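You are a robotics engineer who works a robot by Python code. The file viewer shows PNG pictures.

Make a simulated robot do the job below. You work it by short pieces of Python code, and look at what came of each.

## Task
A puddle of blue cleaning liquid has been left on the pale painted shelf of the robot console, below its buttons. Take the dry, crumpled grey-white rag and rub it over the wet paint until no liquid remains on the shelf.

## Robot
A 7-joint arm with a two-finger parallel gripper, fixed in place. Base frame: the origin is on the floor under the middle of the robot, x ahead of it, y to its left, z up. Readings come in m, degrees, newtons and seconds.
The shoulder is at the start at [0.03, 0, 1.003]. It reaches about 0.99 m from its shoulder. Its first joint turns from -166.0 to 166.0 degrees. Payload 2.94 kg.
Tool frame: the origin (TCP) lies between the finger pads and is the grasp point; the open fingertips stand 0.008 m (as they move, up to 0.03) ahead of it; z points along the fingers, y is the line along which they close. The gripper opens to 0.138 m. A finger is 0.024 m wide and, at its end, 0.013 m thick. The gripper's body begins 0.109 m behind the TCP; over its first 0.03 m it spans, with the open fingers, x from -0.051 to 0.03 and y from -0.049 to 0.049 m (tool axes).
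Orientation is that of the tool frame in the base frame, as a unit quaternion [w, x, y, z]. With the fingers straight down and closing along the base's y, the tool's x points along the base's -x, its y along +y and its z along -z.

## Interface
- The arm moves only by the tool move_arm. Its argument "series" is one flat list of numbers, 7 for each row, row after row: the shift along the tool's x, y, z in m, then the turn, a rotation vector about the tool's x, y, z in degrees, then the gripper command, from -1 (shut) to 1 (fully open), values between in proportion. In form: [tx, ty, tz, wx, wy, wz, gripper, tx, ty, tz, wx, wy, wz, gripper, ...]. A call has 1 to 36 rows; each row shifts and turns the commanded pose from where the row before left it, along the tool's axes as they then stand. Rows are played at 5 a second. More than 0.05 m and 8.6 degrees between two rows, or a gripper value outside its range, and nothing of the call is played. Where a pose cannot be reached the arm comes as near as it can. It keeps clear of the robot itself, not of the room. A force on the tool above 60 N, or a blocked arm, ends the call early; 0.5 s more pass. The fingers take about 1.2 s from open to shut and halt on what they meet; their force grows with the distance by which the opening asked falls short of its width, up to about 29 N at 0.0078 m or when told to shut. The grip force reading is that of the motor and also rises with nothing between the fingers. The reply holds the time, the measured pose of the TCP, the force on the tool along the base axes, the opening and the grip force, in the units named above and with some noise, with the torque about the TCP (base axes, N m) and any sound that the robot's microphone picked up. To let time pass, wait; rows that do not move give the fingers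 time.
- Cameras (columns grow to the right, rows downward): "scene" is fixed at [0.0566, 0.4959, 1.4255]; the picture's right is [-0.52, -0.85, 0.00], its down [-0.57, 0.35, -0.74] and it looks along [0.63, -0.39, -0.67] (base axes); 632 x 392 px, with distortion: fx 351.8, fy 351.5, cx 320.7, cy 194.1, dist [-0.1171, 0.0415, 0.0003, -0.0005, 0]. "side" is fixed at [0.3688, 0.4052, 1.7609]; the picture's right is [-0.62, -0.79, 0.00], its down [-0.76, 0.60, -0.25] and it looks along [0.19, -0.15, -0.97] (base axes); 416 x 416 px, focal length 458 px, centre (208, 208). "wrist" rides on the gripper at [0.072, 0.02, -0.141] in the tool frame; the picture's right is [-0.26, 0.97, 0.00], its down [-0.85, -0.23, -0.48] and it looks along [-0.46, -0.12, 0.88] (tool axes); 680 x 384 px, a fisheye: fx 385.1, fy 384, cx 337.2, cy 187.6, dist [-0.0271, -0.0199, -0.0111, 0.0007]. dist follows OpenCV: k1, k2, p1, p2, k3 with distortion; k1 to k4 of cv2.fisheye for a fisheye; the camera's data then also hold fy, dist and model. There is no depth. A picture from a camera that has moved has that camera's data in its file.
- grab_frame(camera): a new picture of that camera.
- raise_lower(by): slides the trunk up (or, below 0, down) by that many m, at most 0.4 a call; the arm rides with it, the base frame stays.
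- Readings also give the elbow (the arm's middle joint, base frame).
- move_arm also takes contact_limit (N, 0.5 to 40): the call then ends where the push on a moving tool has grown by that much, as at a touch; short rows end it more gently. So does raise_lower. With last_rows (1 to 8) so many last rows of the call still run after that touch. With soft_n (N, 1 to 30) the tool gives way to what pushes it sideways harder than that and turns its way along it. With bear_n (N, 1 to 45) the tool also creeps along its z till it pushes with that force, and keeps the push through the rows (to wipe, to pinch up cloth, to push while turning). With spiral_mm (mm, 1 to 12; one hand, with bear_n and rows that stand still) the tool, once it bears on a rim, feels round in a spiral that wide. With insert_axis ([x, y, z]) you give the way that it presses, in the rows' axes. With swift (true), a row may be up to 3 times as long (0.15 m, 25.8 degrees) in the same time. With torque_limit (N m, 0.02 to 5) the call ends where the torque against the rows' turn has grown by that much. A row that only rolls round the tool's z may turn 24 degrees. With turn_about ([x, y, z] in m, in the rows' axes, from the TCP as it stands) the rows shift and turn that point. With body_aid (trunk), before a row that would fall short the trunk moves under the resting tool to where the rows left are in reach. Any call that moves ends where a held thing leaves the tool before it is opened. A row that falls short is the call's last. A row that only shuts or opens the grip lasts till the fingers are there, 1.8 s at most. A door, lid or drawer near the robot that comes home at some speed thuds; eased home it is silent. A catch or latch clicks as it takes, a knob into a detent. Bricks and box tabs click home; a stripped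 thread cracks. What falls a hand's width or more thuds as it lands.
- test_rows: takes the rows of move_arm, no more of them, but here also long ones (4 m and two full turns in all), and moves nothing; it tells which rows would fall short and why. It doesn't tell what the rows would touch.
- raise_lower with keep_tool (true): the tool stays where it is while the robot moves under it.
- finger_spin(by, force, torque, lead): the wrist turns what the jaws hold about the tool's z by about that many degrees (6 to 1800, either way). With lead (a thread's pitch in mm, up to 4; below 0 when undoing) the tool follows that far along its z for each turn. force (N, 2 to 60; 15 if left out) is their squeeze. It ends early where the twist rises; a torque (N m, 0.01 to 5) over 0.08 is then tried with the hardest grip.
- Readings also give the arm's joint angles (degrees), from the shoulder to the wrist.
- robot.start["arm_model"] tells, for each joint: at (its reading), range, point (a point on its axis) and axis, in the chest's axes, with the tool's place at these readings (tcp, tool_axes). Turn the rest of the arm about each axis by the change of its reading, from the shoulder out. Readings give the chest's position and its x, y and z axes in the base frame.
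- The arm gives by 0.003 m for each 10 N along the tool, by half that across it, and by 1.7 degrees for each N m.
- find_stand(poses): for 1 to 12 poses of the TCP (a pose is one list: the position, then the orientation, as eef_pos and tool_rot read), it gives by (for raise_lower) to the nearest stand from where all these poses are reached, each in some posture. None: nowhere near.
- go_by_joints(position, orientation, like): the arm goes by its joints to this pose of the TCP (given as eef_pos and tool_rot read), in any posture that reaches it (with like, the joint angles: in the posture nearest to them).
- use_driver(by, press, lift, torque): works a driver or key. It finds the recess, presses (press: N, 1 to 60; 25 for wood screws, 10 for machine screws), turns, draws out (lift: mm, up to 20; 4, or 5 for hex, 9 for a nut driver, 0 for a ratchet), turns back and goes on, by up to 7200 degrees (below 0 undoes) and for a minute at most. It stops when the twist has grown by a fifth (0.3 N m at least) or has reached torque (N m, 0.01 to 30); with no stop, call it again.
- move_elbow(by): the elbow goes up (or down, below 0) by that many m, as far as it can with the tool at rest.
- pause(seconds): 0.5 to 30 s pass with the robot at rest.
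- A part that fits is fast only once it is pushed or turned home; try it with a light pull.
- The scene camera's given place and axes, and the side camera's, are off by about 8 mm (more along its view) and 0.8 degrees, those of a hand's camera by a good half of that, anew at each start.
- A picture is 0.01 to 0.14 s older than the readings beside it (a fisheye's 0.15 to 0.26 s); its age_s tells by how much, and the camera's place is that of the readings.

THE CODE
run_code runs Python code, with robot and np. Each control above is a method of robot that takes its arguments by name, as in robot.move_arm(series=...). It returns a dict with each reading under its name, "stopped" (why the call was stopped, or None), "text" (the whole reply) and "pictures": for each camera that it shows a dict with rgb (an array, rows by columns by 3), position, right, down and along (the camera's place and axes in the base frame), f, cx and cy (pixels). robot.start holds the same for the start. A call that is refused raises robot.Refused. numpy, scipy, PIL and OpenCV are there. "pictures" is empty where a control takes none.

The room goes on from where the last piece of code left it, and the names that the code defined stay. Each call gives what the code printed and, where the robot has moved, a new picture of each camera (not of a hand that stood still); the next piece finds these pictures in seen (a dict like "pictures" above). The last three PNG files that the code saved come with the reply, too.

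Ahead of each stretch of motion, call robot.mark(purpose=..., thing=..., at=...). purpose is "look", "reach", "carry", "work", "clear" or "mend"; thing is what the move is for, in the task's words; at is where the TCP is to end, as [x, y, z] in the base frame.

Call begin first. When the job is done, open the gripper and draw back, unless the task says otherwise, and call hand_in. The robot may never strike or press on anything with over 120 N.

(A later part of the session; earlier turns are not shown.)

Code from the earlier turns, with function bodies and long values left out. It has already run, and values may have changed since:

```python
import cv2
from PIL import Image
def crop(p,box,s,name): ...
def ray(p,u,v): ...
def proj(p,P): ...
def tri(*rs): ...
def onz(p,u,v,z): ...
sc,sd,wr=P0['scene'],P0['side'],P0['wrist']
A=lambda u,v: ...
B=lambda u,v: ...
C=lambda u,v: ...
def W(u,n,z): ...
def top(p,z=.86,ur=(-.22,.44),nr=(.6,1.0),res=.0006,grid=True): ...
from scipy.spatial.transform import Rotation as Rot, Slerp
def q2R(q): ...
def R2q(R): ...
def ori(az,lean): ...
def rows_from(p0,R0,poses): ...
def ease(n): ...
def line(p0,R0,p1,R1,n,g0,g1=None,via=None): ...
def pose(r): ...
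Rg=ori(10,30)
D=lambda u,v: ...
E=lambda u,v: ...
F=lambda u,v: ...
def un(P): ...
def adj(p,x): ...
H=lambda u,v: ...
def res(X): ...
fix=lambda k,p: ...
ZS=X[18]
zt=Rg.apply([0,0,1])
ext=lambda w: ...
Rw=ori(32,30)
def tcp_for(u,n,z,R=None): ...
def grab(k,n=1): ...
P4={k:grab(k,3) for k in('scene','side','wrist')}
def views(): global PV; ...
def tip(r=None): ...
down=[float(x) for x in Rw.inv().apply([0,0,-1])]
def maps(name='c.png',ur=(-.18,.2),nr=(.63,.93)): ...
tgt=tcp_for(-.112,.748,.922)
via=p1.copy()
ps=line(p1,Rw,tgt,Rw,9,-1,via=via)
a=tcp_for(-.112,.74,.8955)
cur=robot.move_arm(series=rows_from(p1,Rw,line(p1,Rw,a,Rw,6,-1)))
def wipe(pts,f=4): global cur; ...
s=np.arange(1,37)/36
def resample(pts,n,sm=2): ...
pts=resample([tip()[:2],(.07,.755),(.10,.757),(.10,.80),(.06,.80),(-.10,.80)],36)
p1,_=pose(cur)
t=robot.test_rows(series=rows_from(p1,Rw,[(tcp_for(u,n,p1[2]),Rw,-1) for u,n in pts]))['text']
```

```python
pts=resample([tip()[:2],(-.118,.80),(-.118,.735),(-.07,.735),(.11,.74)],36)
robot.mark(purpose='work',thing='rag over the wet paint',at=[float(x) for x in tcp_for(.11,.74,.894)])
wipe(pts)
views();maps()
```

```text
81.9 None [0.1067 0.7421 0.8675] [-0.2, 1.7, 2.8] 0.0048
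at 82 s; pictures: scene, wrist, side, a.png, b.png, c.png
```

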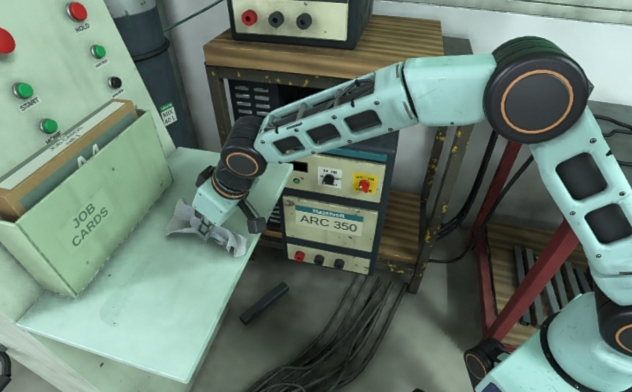

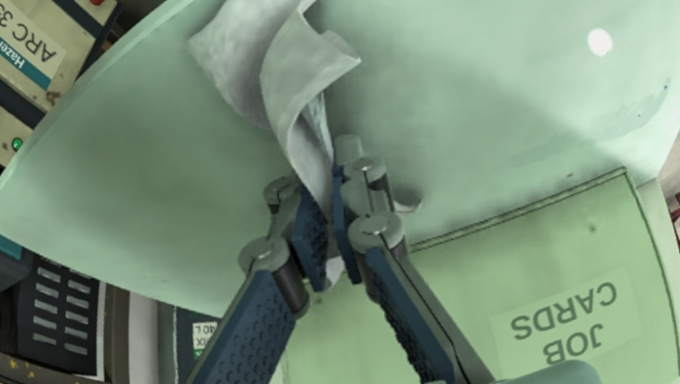

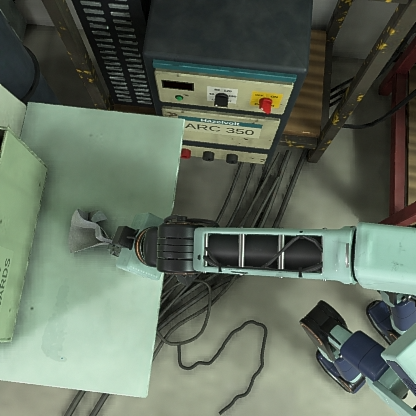

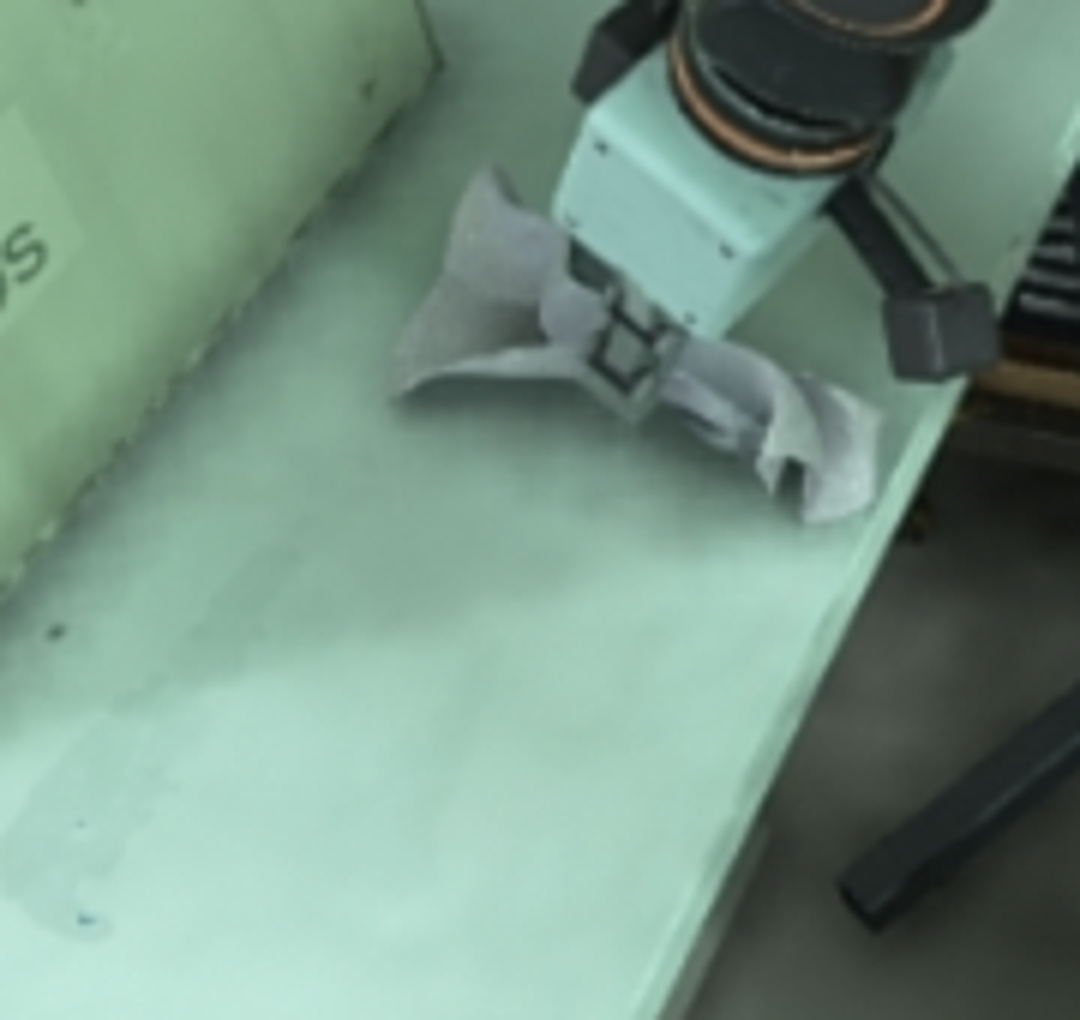

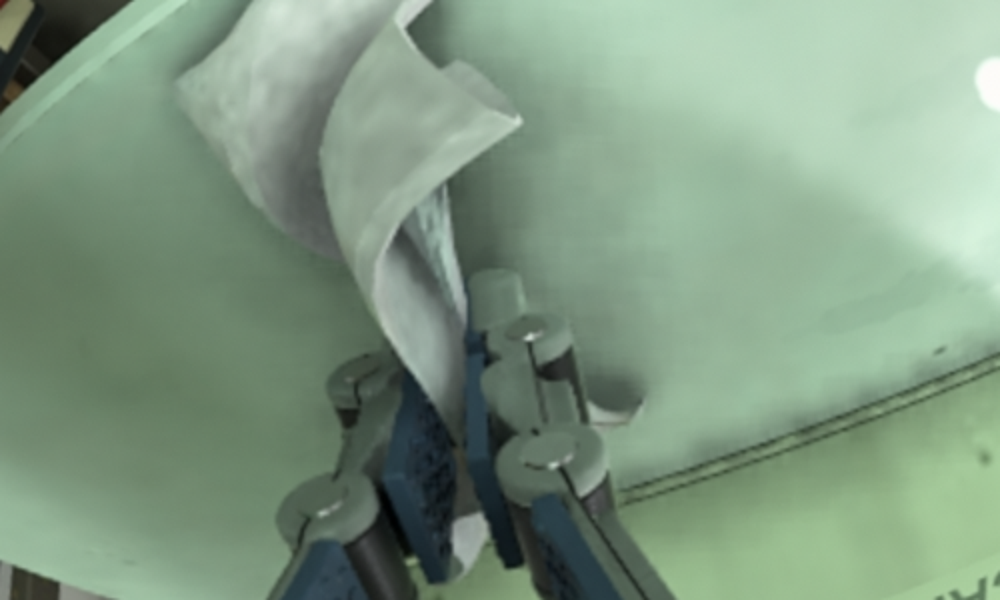

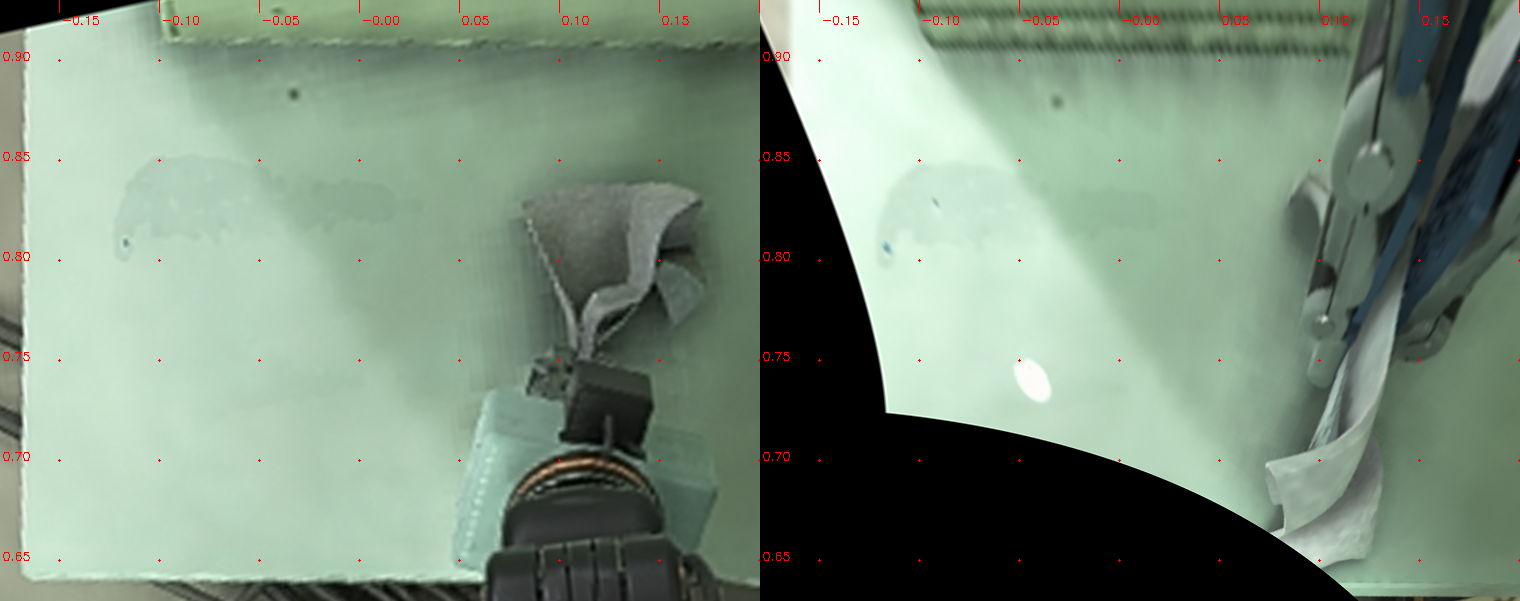

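```python
p1,_=pose(cur)
Rw2=ori(48,30)
a=tcp_for(-.138,.825,.896,Rw2)
sl=Slerp([0,1],Rot.concatenate([Rw,Rw2]))
c1=p1+[0,0,.05];c2=a+[0,0,.06]
ps=[((1-s)**3*p1+3*s*(1-s)**2*c1+3*s*s*(1-s)*c2+s**3*a,sl(s*s*(3-2*s)),-1) for s in .5*ease(18)+.5*np.arange(1,19)/18]
t=robot.test_rows(series=rows_from(p1,Rw,ps+[(tcp_for(u,.835,.893,Rw2),Rw2,-1) for u in(-.1,0,.08)]))['text'];print(t)
assert 'every row' in t
robot.mark(purpose='work',thing='rag over the last droplets',at=[float(x) for x in tcp_for(.07,.82,.894,Rw2)])
cur=robot.move_arm(series=rows_from(p1,Rw,ps));print(tip(),cur['contact_force'],cur['stopped'])
Rw=Rw2
assert not cur['stopped']
wipe(resample([tip()[:2],(-.10,.832),(.02,.832),(.07,.815)],36))
views();maps();crop(PV['scene'],(10,170,280,392),4,'a.png');crop(PV['wrist'],(180,0,680,300),2,'b.png')
```

```text
every row is in reach
[-0.136   0.824   0.8689] [-1.0, 0.4, 1.5] None
93.8 None [0.0687 0.8172 0.8688] [-1.1, 0.3, 4.1] 0.0048
at 94 s; pictures: scene, wrist, side, c.png, a.png, b.png
```

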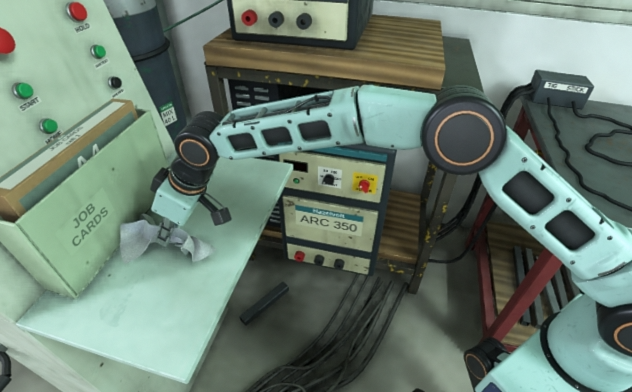

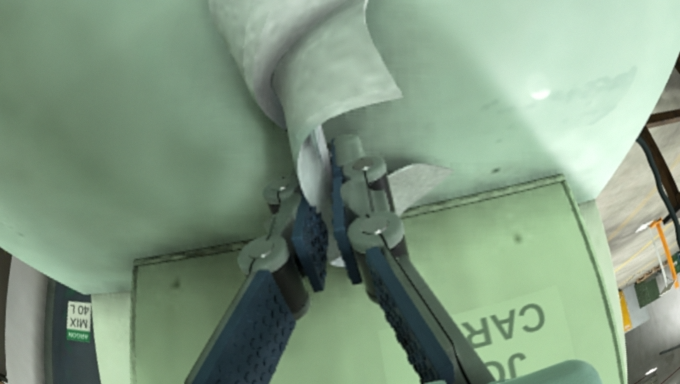

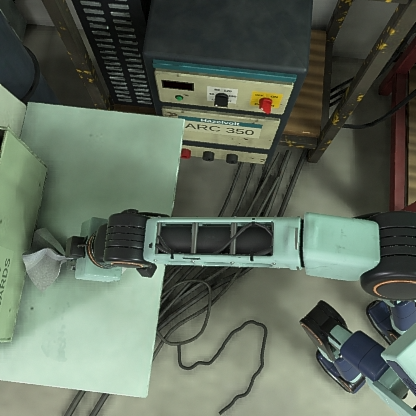

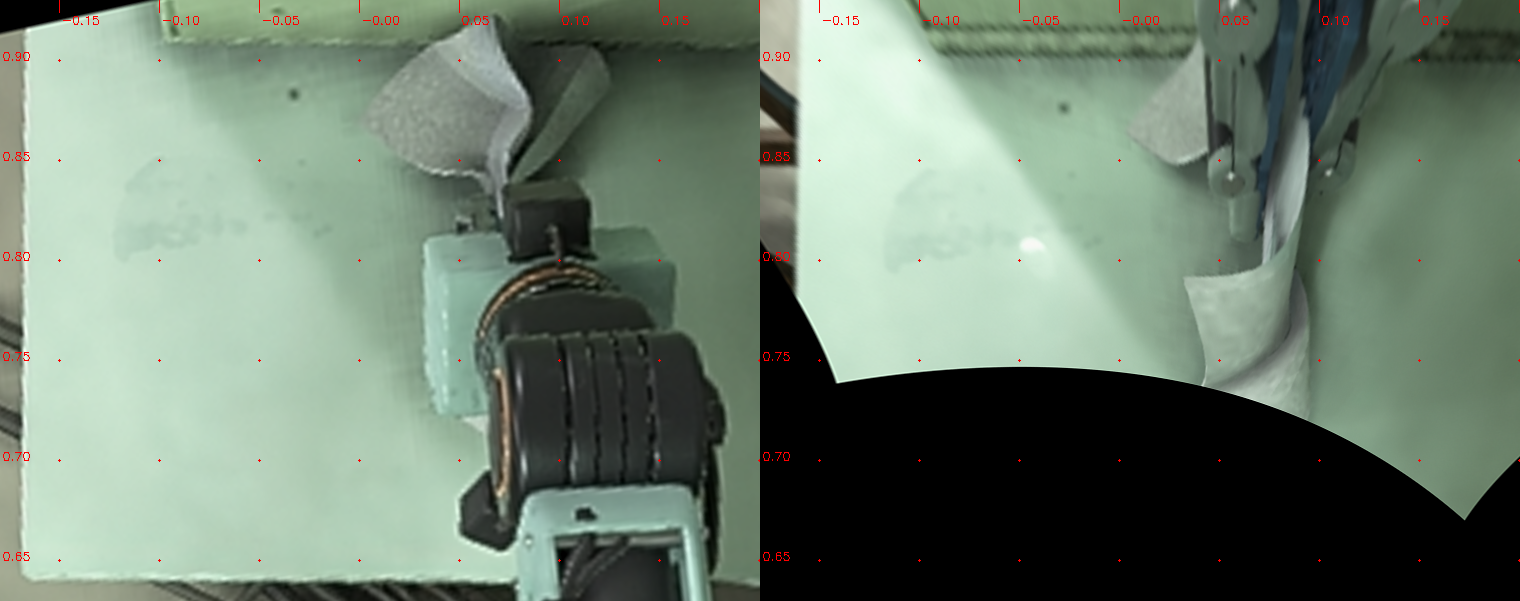

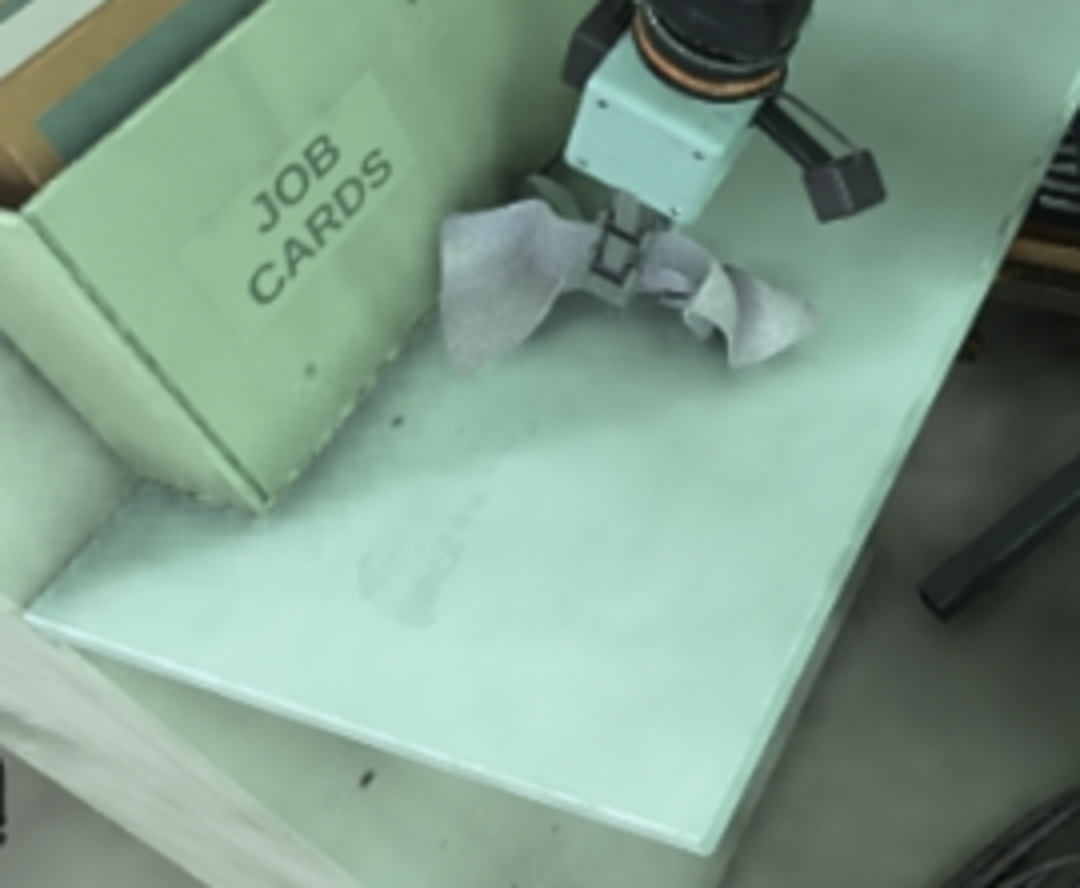

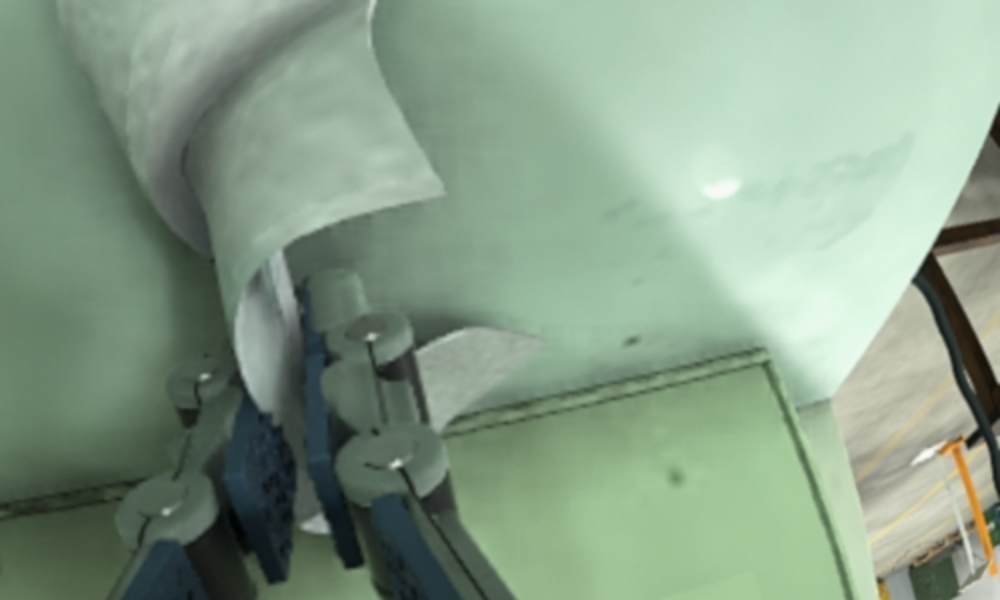

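```python
pts=resample([tip()[:2],(.03,.81),(-.11,.812),(-.14,.812),(-.14,.787),(-.11,.787),(.04,.78),(.08,.775)],36)
robot.mark(purpose='work',thing='rag over the last damp smear',at=[float(x) for x in tcp_for(.08,.775,.894)])
wipe(pts,5)
views();maps();crop(PV['scene'],(10,170,280,392),4,'a.png');crop(PV['wrist'],(180,0,680,300),2,'b.png')
```

```text
101.4 None [0.079  0.7739 0.8687] [-0.3, 0.5, 5.3] 0.0048
at 101 s; pictures: scene, wrist, side, c.png, a.png, b.png
```

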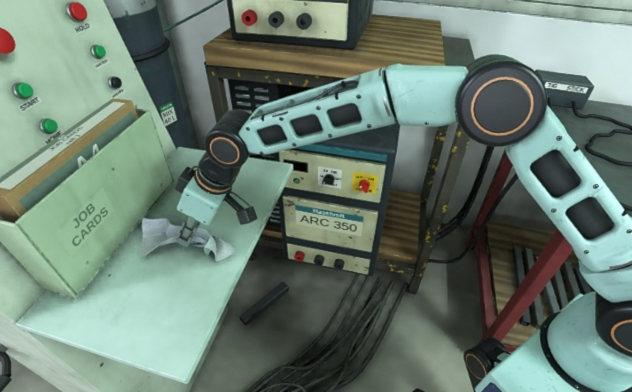

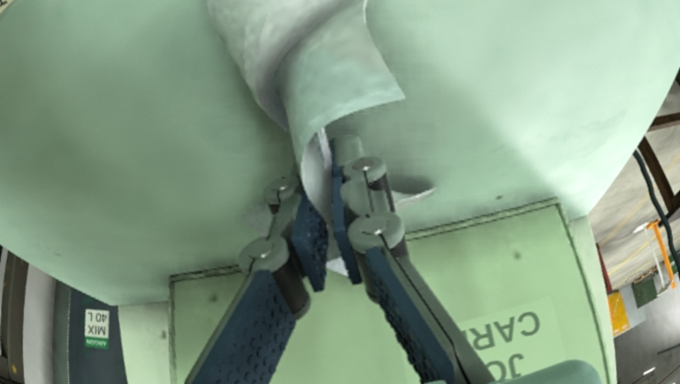

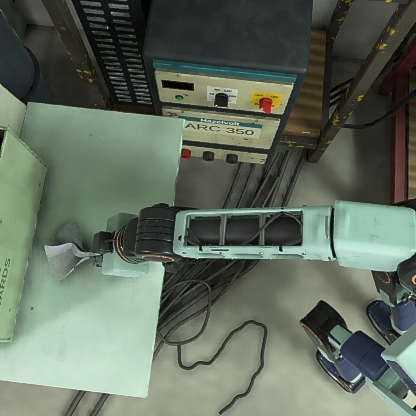

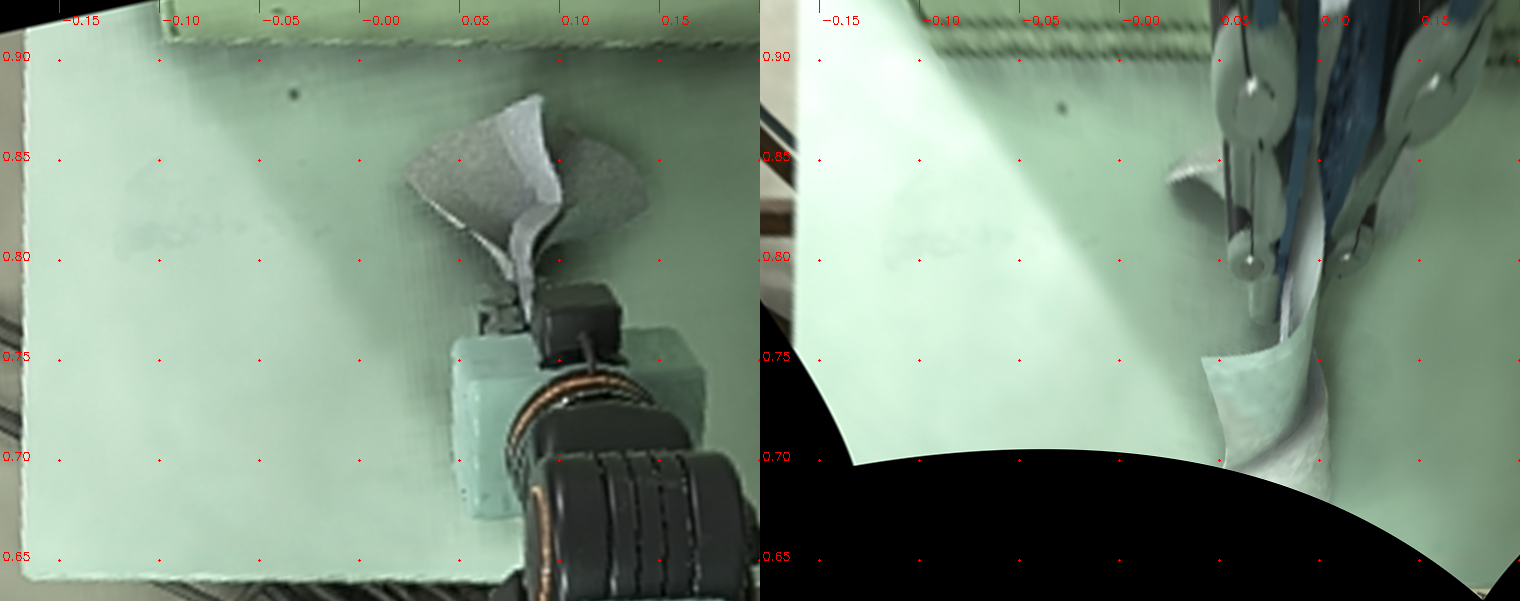

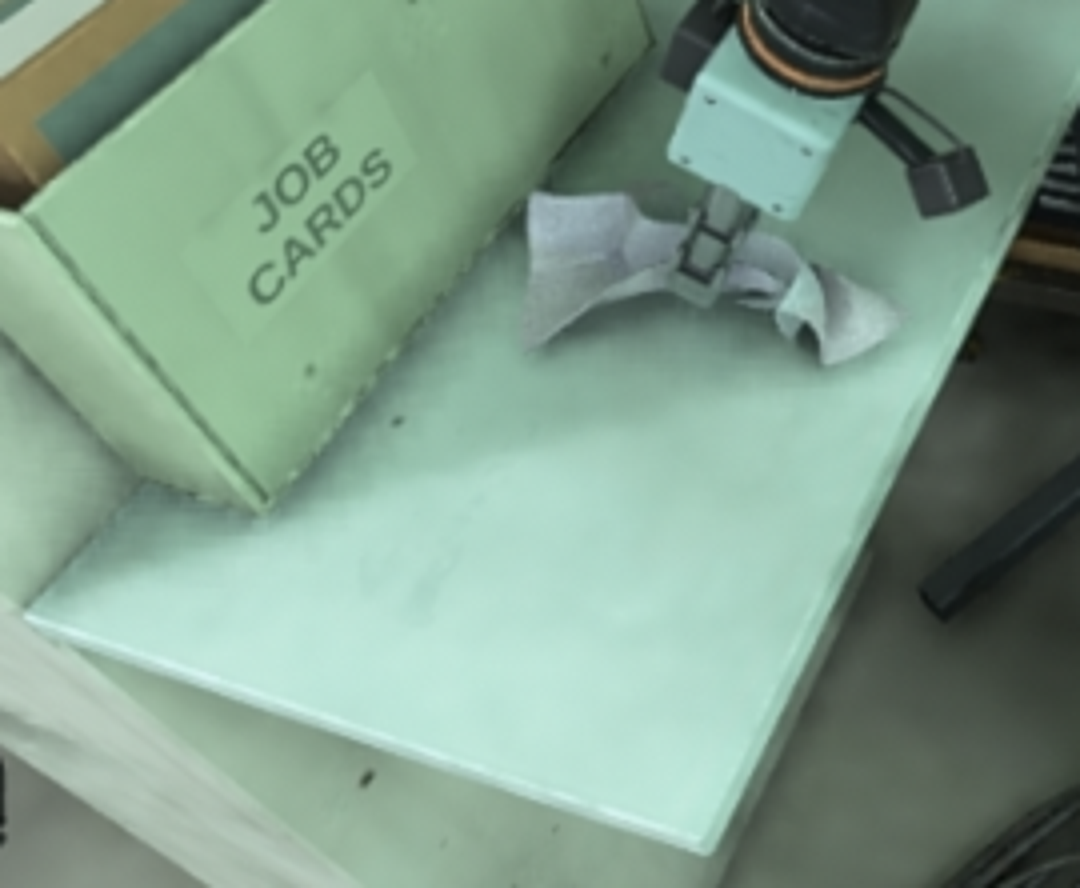

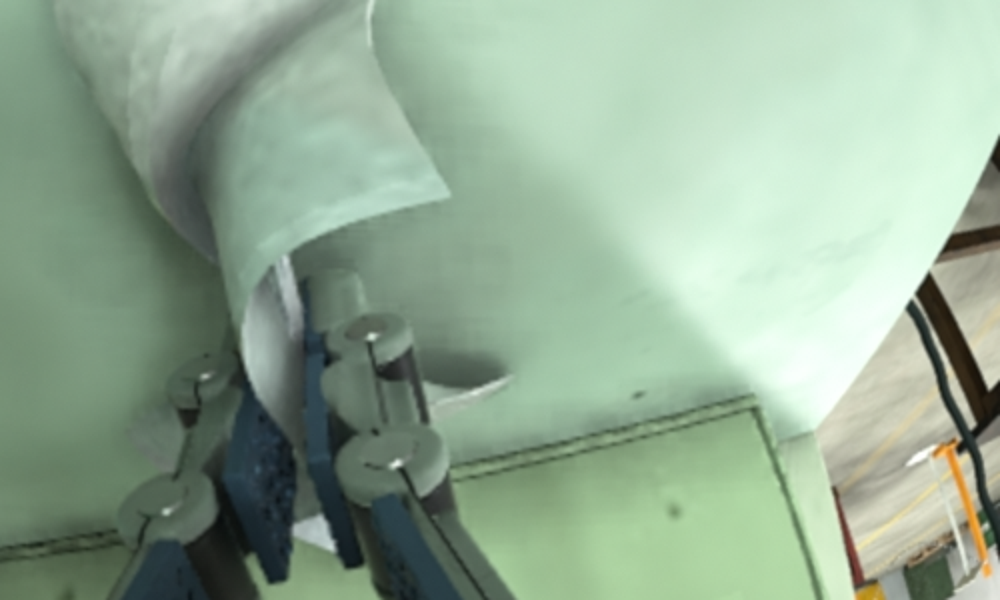

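```python
p1,_=pose(cur)
a=tcp_for(.245,.788,.897,Rg)
sl=Slerp([0,1],Rot.concatenate([Rw,Rg]))
c1=p1+[0,0,.06];c2=a+[0,0,.06]
ps=[((1-s)**3*p1+3*s*(1-s)**2*c1+3*s*s*(1-s)*c2+s**3*a,sl(s*s*(3-2*s)),-1) for s in .5*ease(16)+.5*np.arange(1,17)/16]
rows=rows_from(p1,Rw,ps)
t=robot.test_rows(series=rows)['text'];print(t);assert 'every row' in t
robot.mark(purpose='carry',thing='rag',at=[float(x) for x in a])
cur=robot.move_arm(series=rows);print(cur['text'])
cur=robot.pause(seconds=10)
views();maps();crop(PV['scene'],(10,170,280,392),4,'a.png')
g=top(PV['side'],ZS,ur=(-.18,.2),nr=(.63,.93),res=.0005,grid=False).astype(float)
h=top(PV['scene'],ZS,ur=(-.18,.2),nr=(.63,.93),res=.0005,grid=False).astype(float)
Image.fromarray(np.hstack([np.clip(128+8*(x-cv2.GaussianBlur(x,(0,0),25)),0,255) for x in(g,h)]).astype(np.uint8)).save('b.png')
```

```text
every row is in reach
time_s: 105.1
eef_pos: [0.7161, 0.3852, 0.8946]
tool_rot: [0.259, -0.086, 0.962, 0.025]
contact_force: [-0.7, 0.8, 2.0]
ft_torque: [0.05, -0.04, 0.09]
grip_width: 0.0048
grasp_force: 19.6
joint angles: [-32.7, 54.1, 0.8, 50.8, -15.8, 47.8, 30.6]
elbow: [0.2935, 0.1705, 1.1879]
joints allow a turn about the tool's z of: [160.0, -220.0]
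trunk travel left (down, up): [-0.224, 0.23]
chest position: [-0.0001, -0.0005, 1.0028]
chest axes: [[1.0, 0.0, 0.0002], [0.0, 1.0, 0.0001], [-0.0002, -0.0001, 1.0]]
at 115 s; pictures: scene, wrist, side, c.png, a.png, b.png
```

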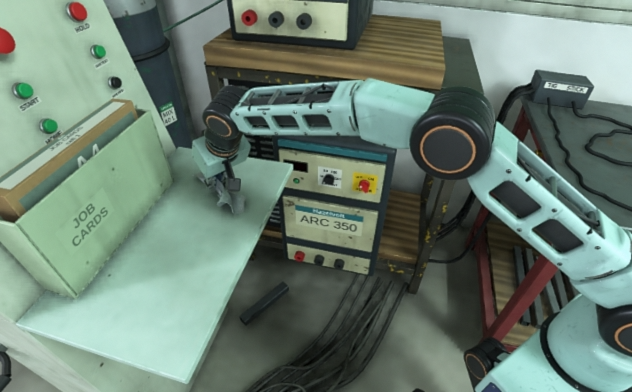

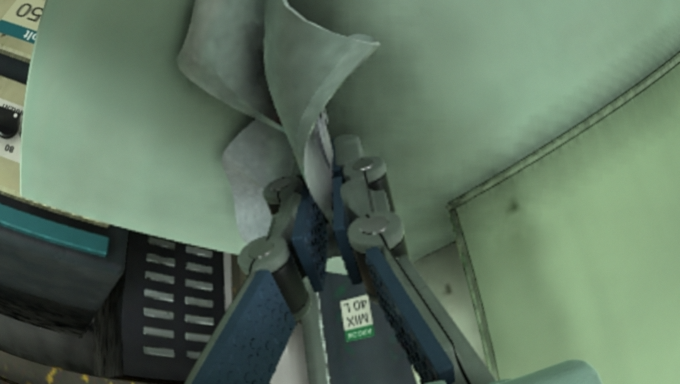

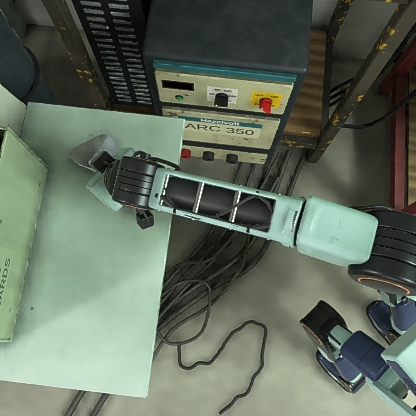

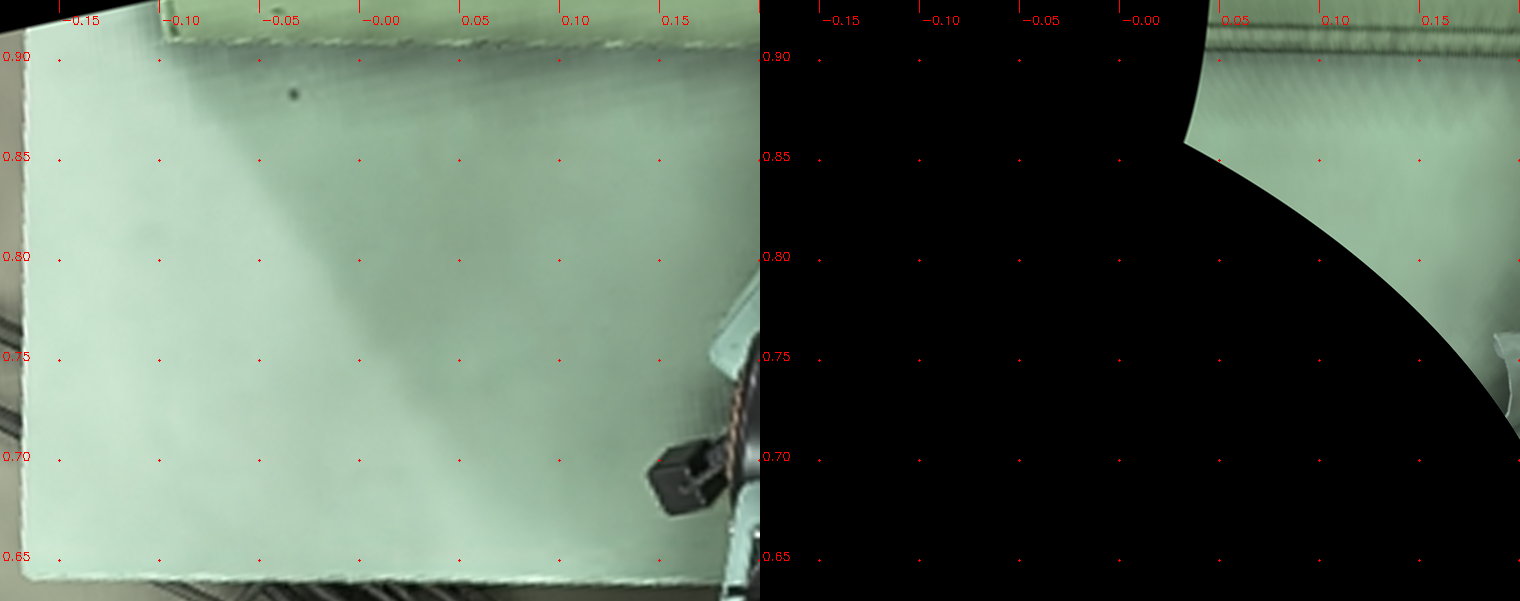

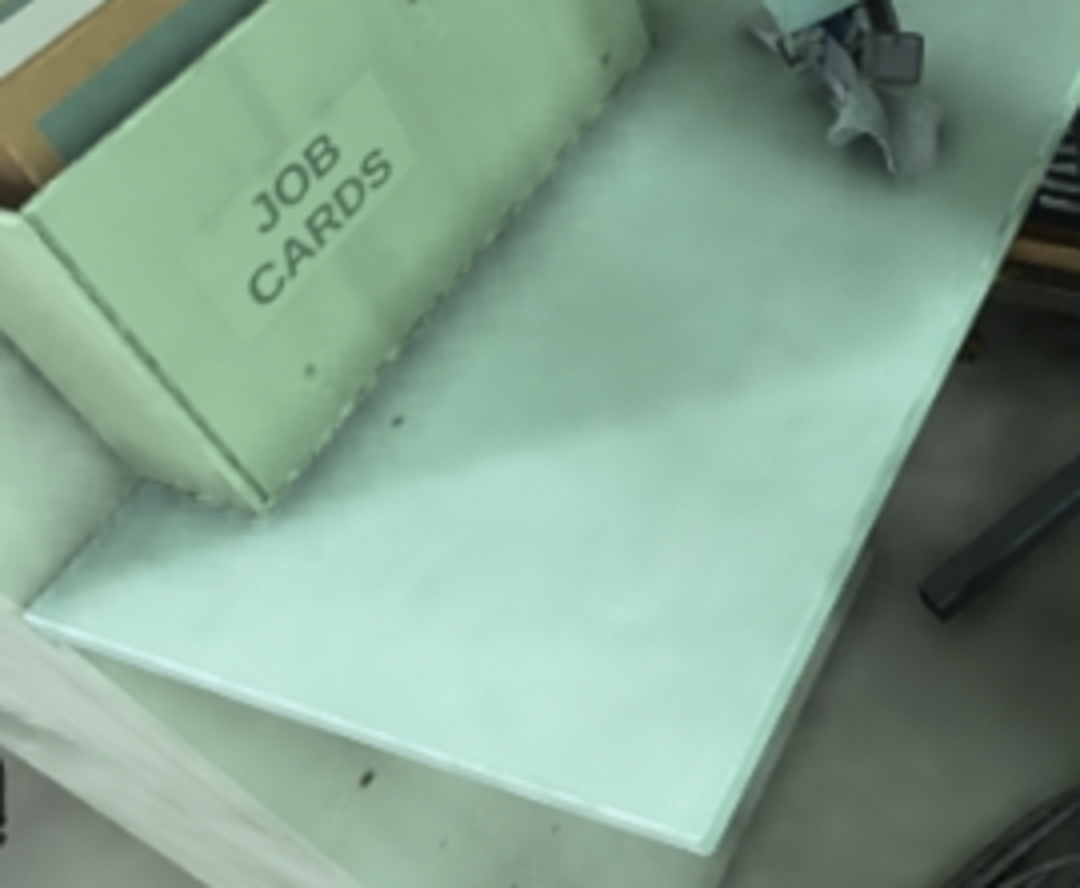

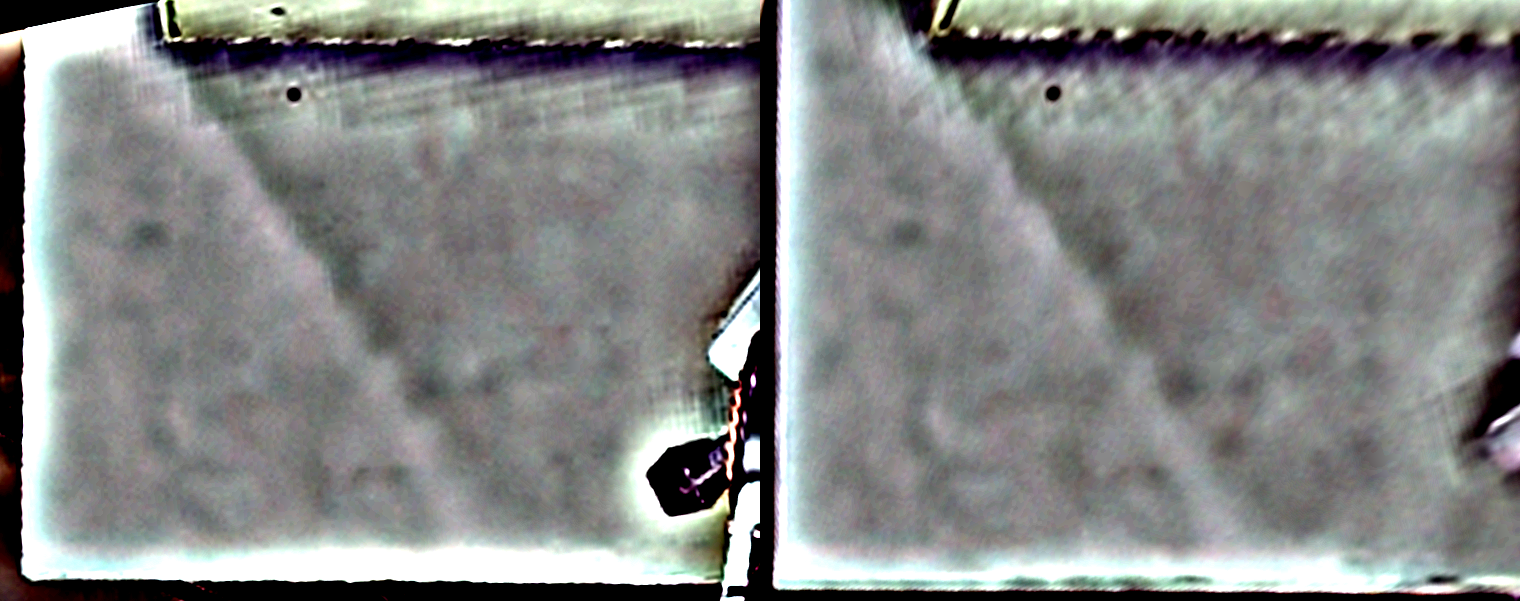

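```python
p1,R1=pose(cur)
end=p1-.13*zt+np.array([-.04,-.05,.04])
ps=[(p1,R1,g) for g in(-.6,-.2,.2,.6)]+line(p1,R1,end,R1,12,1,via=p1-.11*zt)
rows=rows_from(p1,R1,ps)
t=robot.test_rows(series=rows)['text'];print(t);assert 'every row' in t
robot.mark(purpose='clear',thing='rag',at=[float(x) for x in end])
cur=robot.move_arm(series=rows);print(cur['text'])
cur=robot.pause(seconds=3)
views();crop(PV['scene'],(0,100,330,392),4,'a.png')
Image.fromarray(np.vstack([top(fix('side',sd),ZS,grid=False),top(PV['side'],ZS,grid=False)])).save('b.png')
```

```text
every row is in reach
time_s: 120.5
eef_pos: [0.6133, 0.3241, 1.0457]
tool_rot: [0.256, -0.087, 0.962, 0.024]
contact_force: [0.5, -0.4, -1.1]
ft_torque: [0.03, 0.01, 0.01]
grip_width: 0.1375
grasp_force: 0.1
joint angles: [-33.3, 26.3, 0.8, 74.1, -15.1, 52.8, 29.9]
elbow: [0.1907, 0.1065, 1.3113]
joints allow a turn about the tool's z of: [180.0, -220.0]
trunk travel left (down, up): [-0.224, 0.23]
chest position: [0.0001, -0.0005, 1.0027]
chest axes: [[1.0, 0.0, -0.0001], [0.0, 1.0, -0.0001], [0.0001, 0.0001, 1.0]]
at 123 s; pictures: scene, wrist, side, a.png, b.png
```

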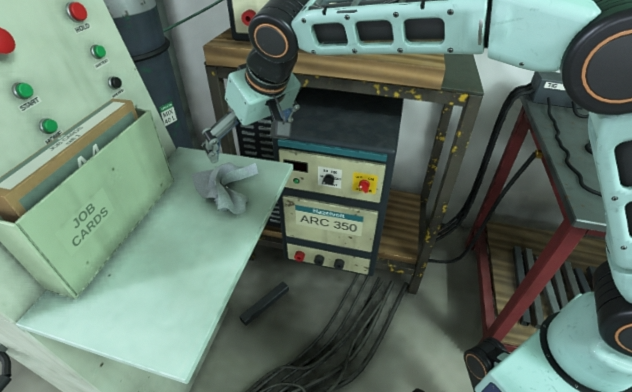

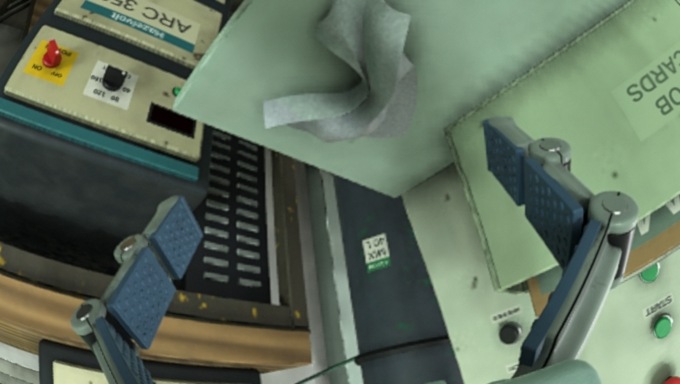

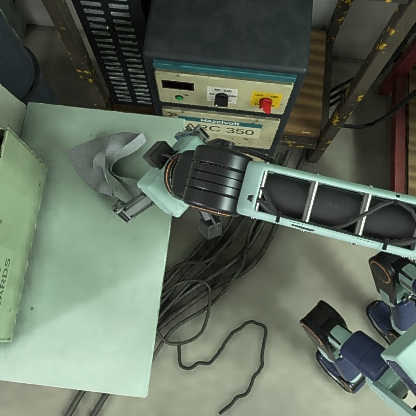

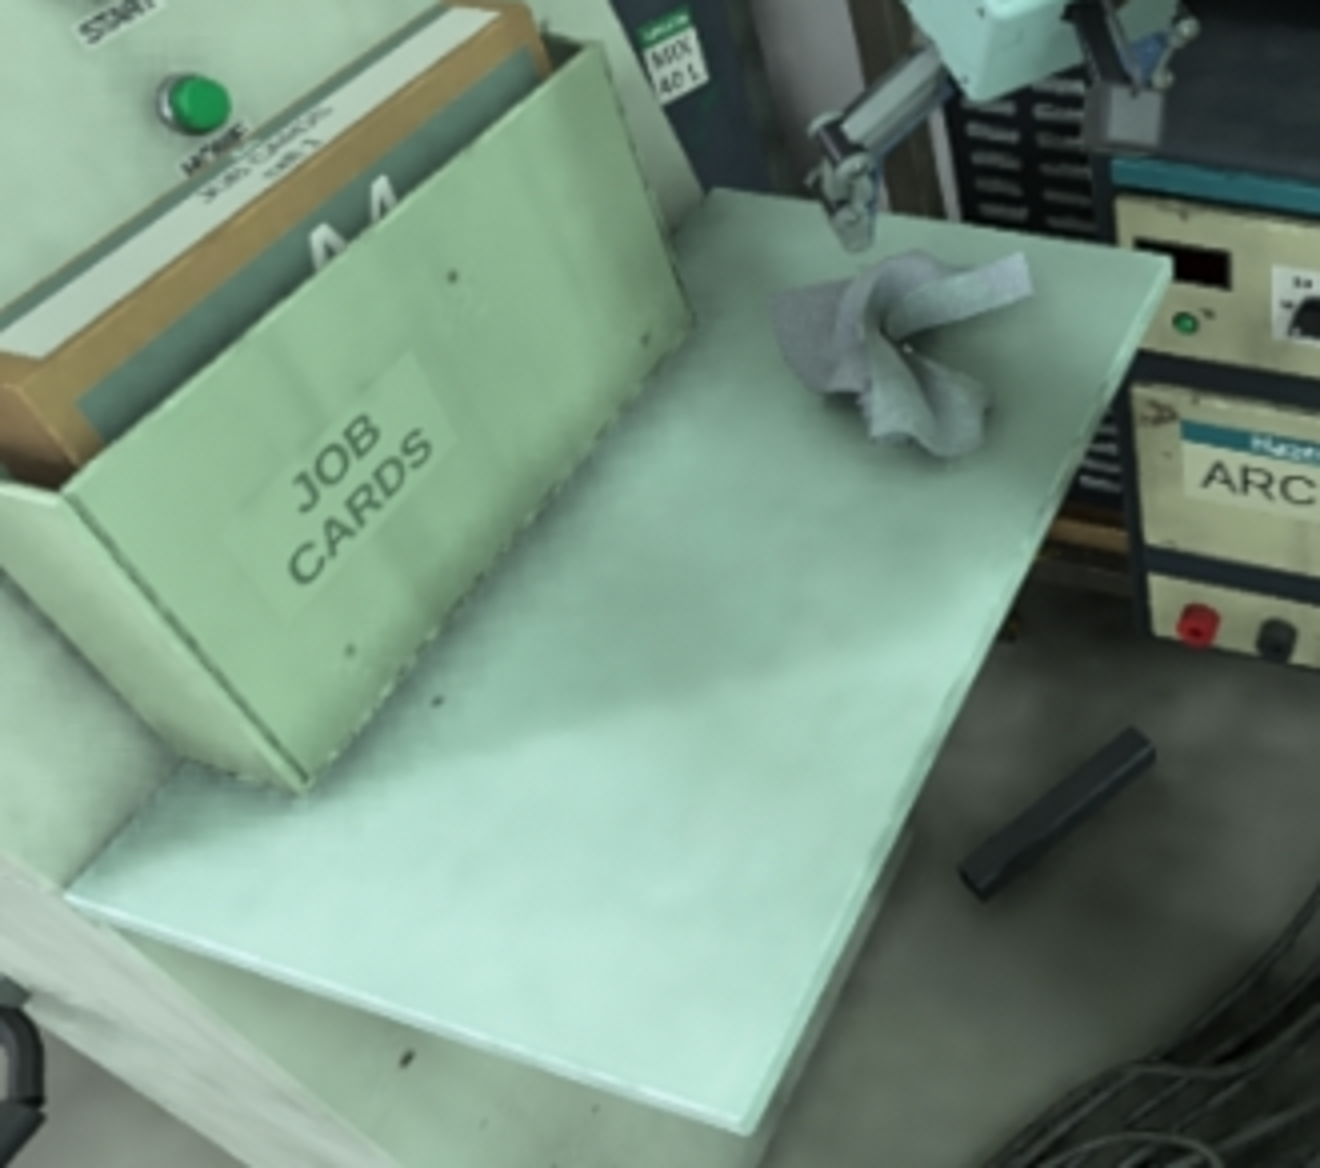

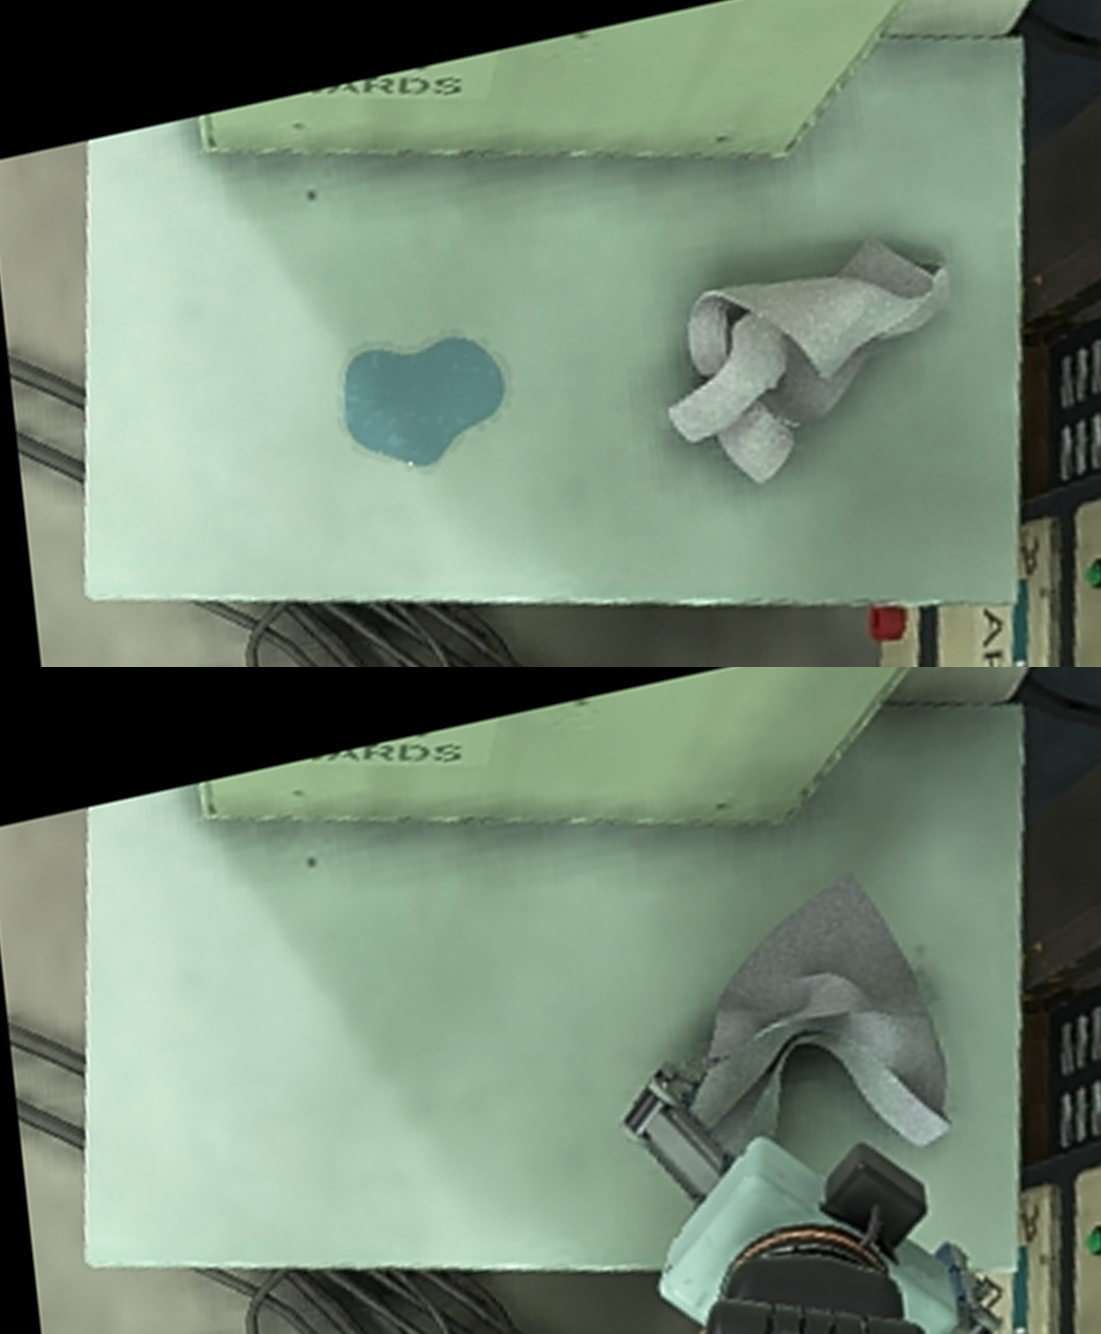

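```python
kw=dict(ur=(.22,.39),nr=(.74,.91),res=.0003,grid=False)
x1=top(grab('side',8),ZS,**kw)
cur=robot.pause(seconds=20)
x2=top(grab('side',8),ZS,**kw)
Image.fromarray(np.hstack([top(P4['side'],ZS,**kw),x1,x2])).save('a.png')
```

```text
at 143 s; pictures: scene, wrist, side, a.png
```

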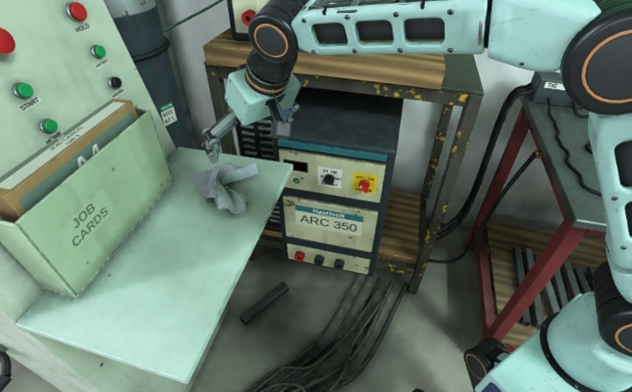

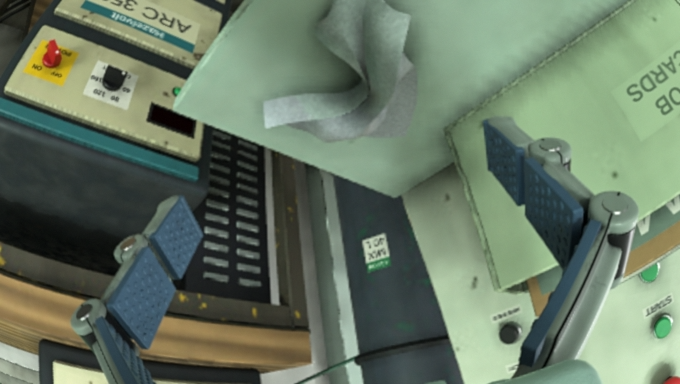

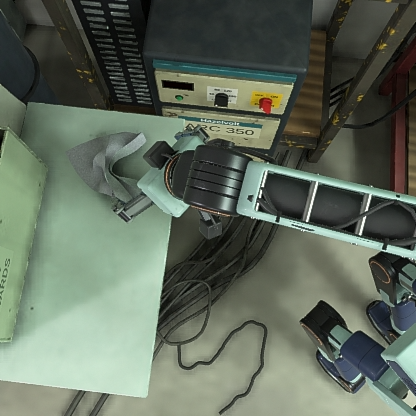

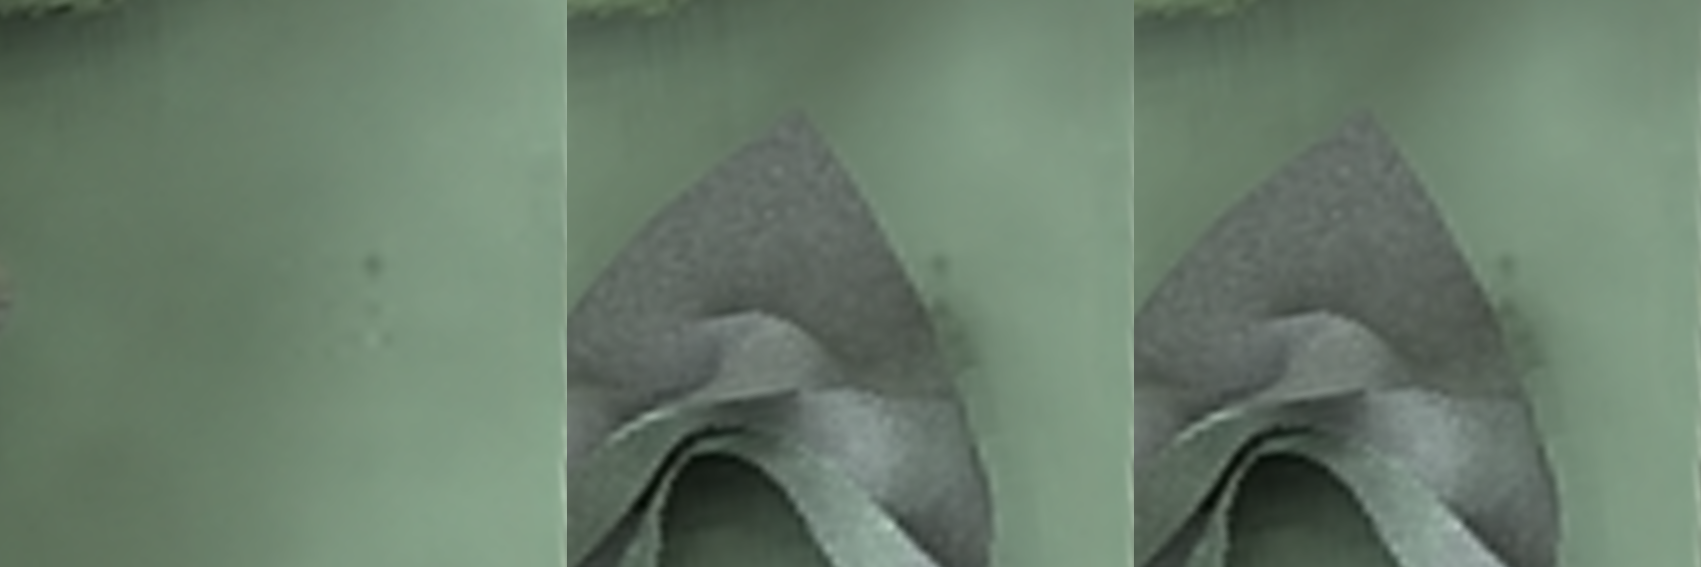

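Request:
hand_in()

```text
Handed in.
```

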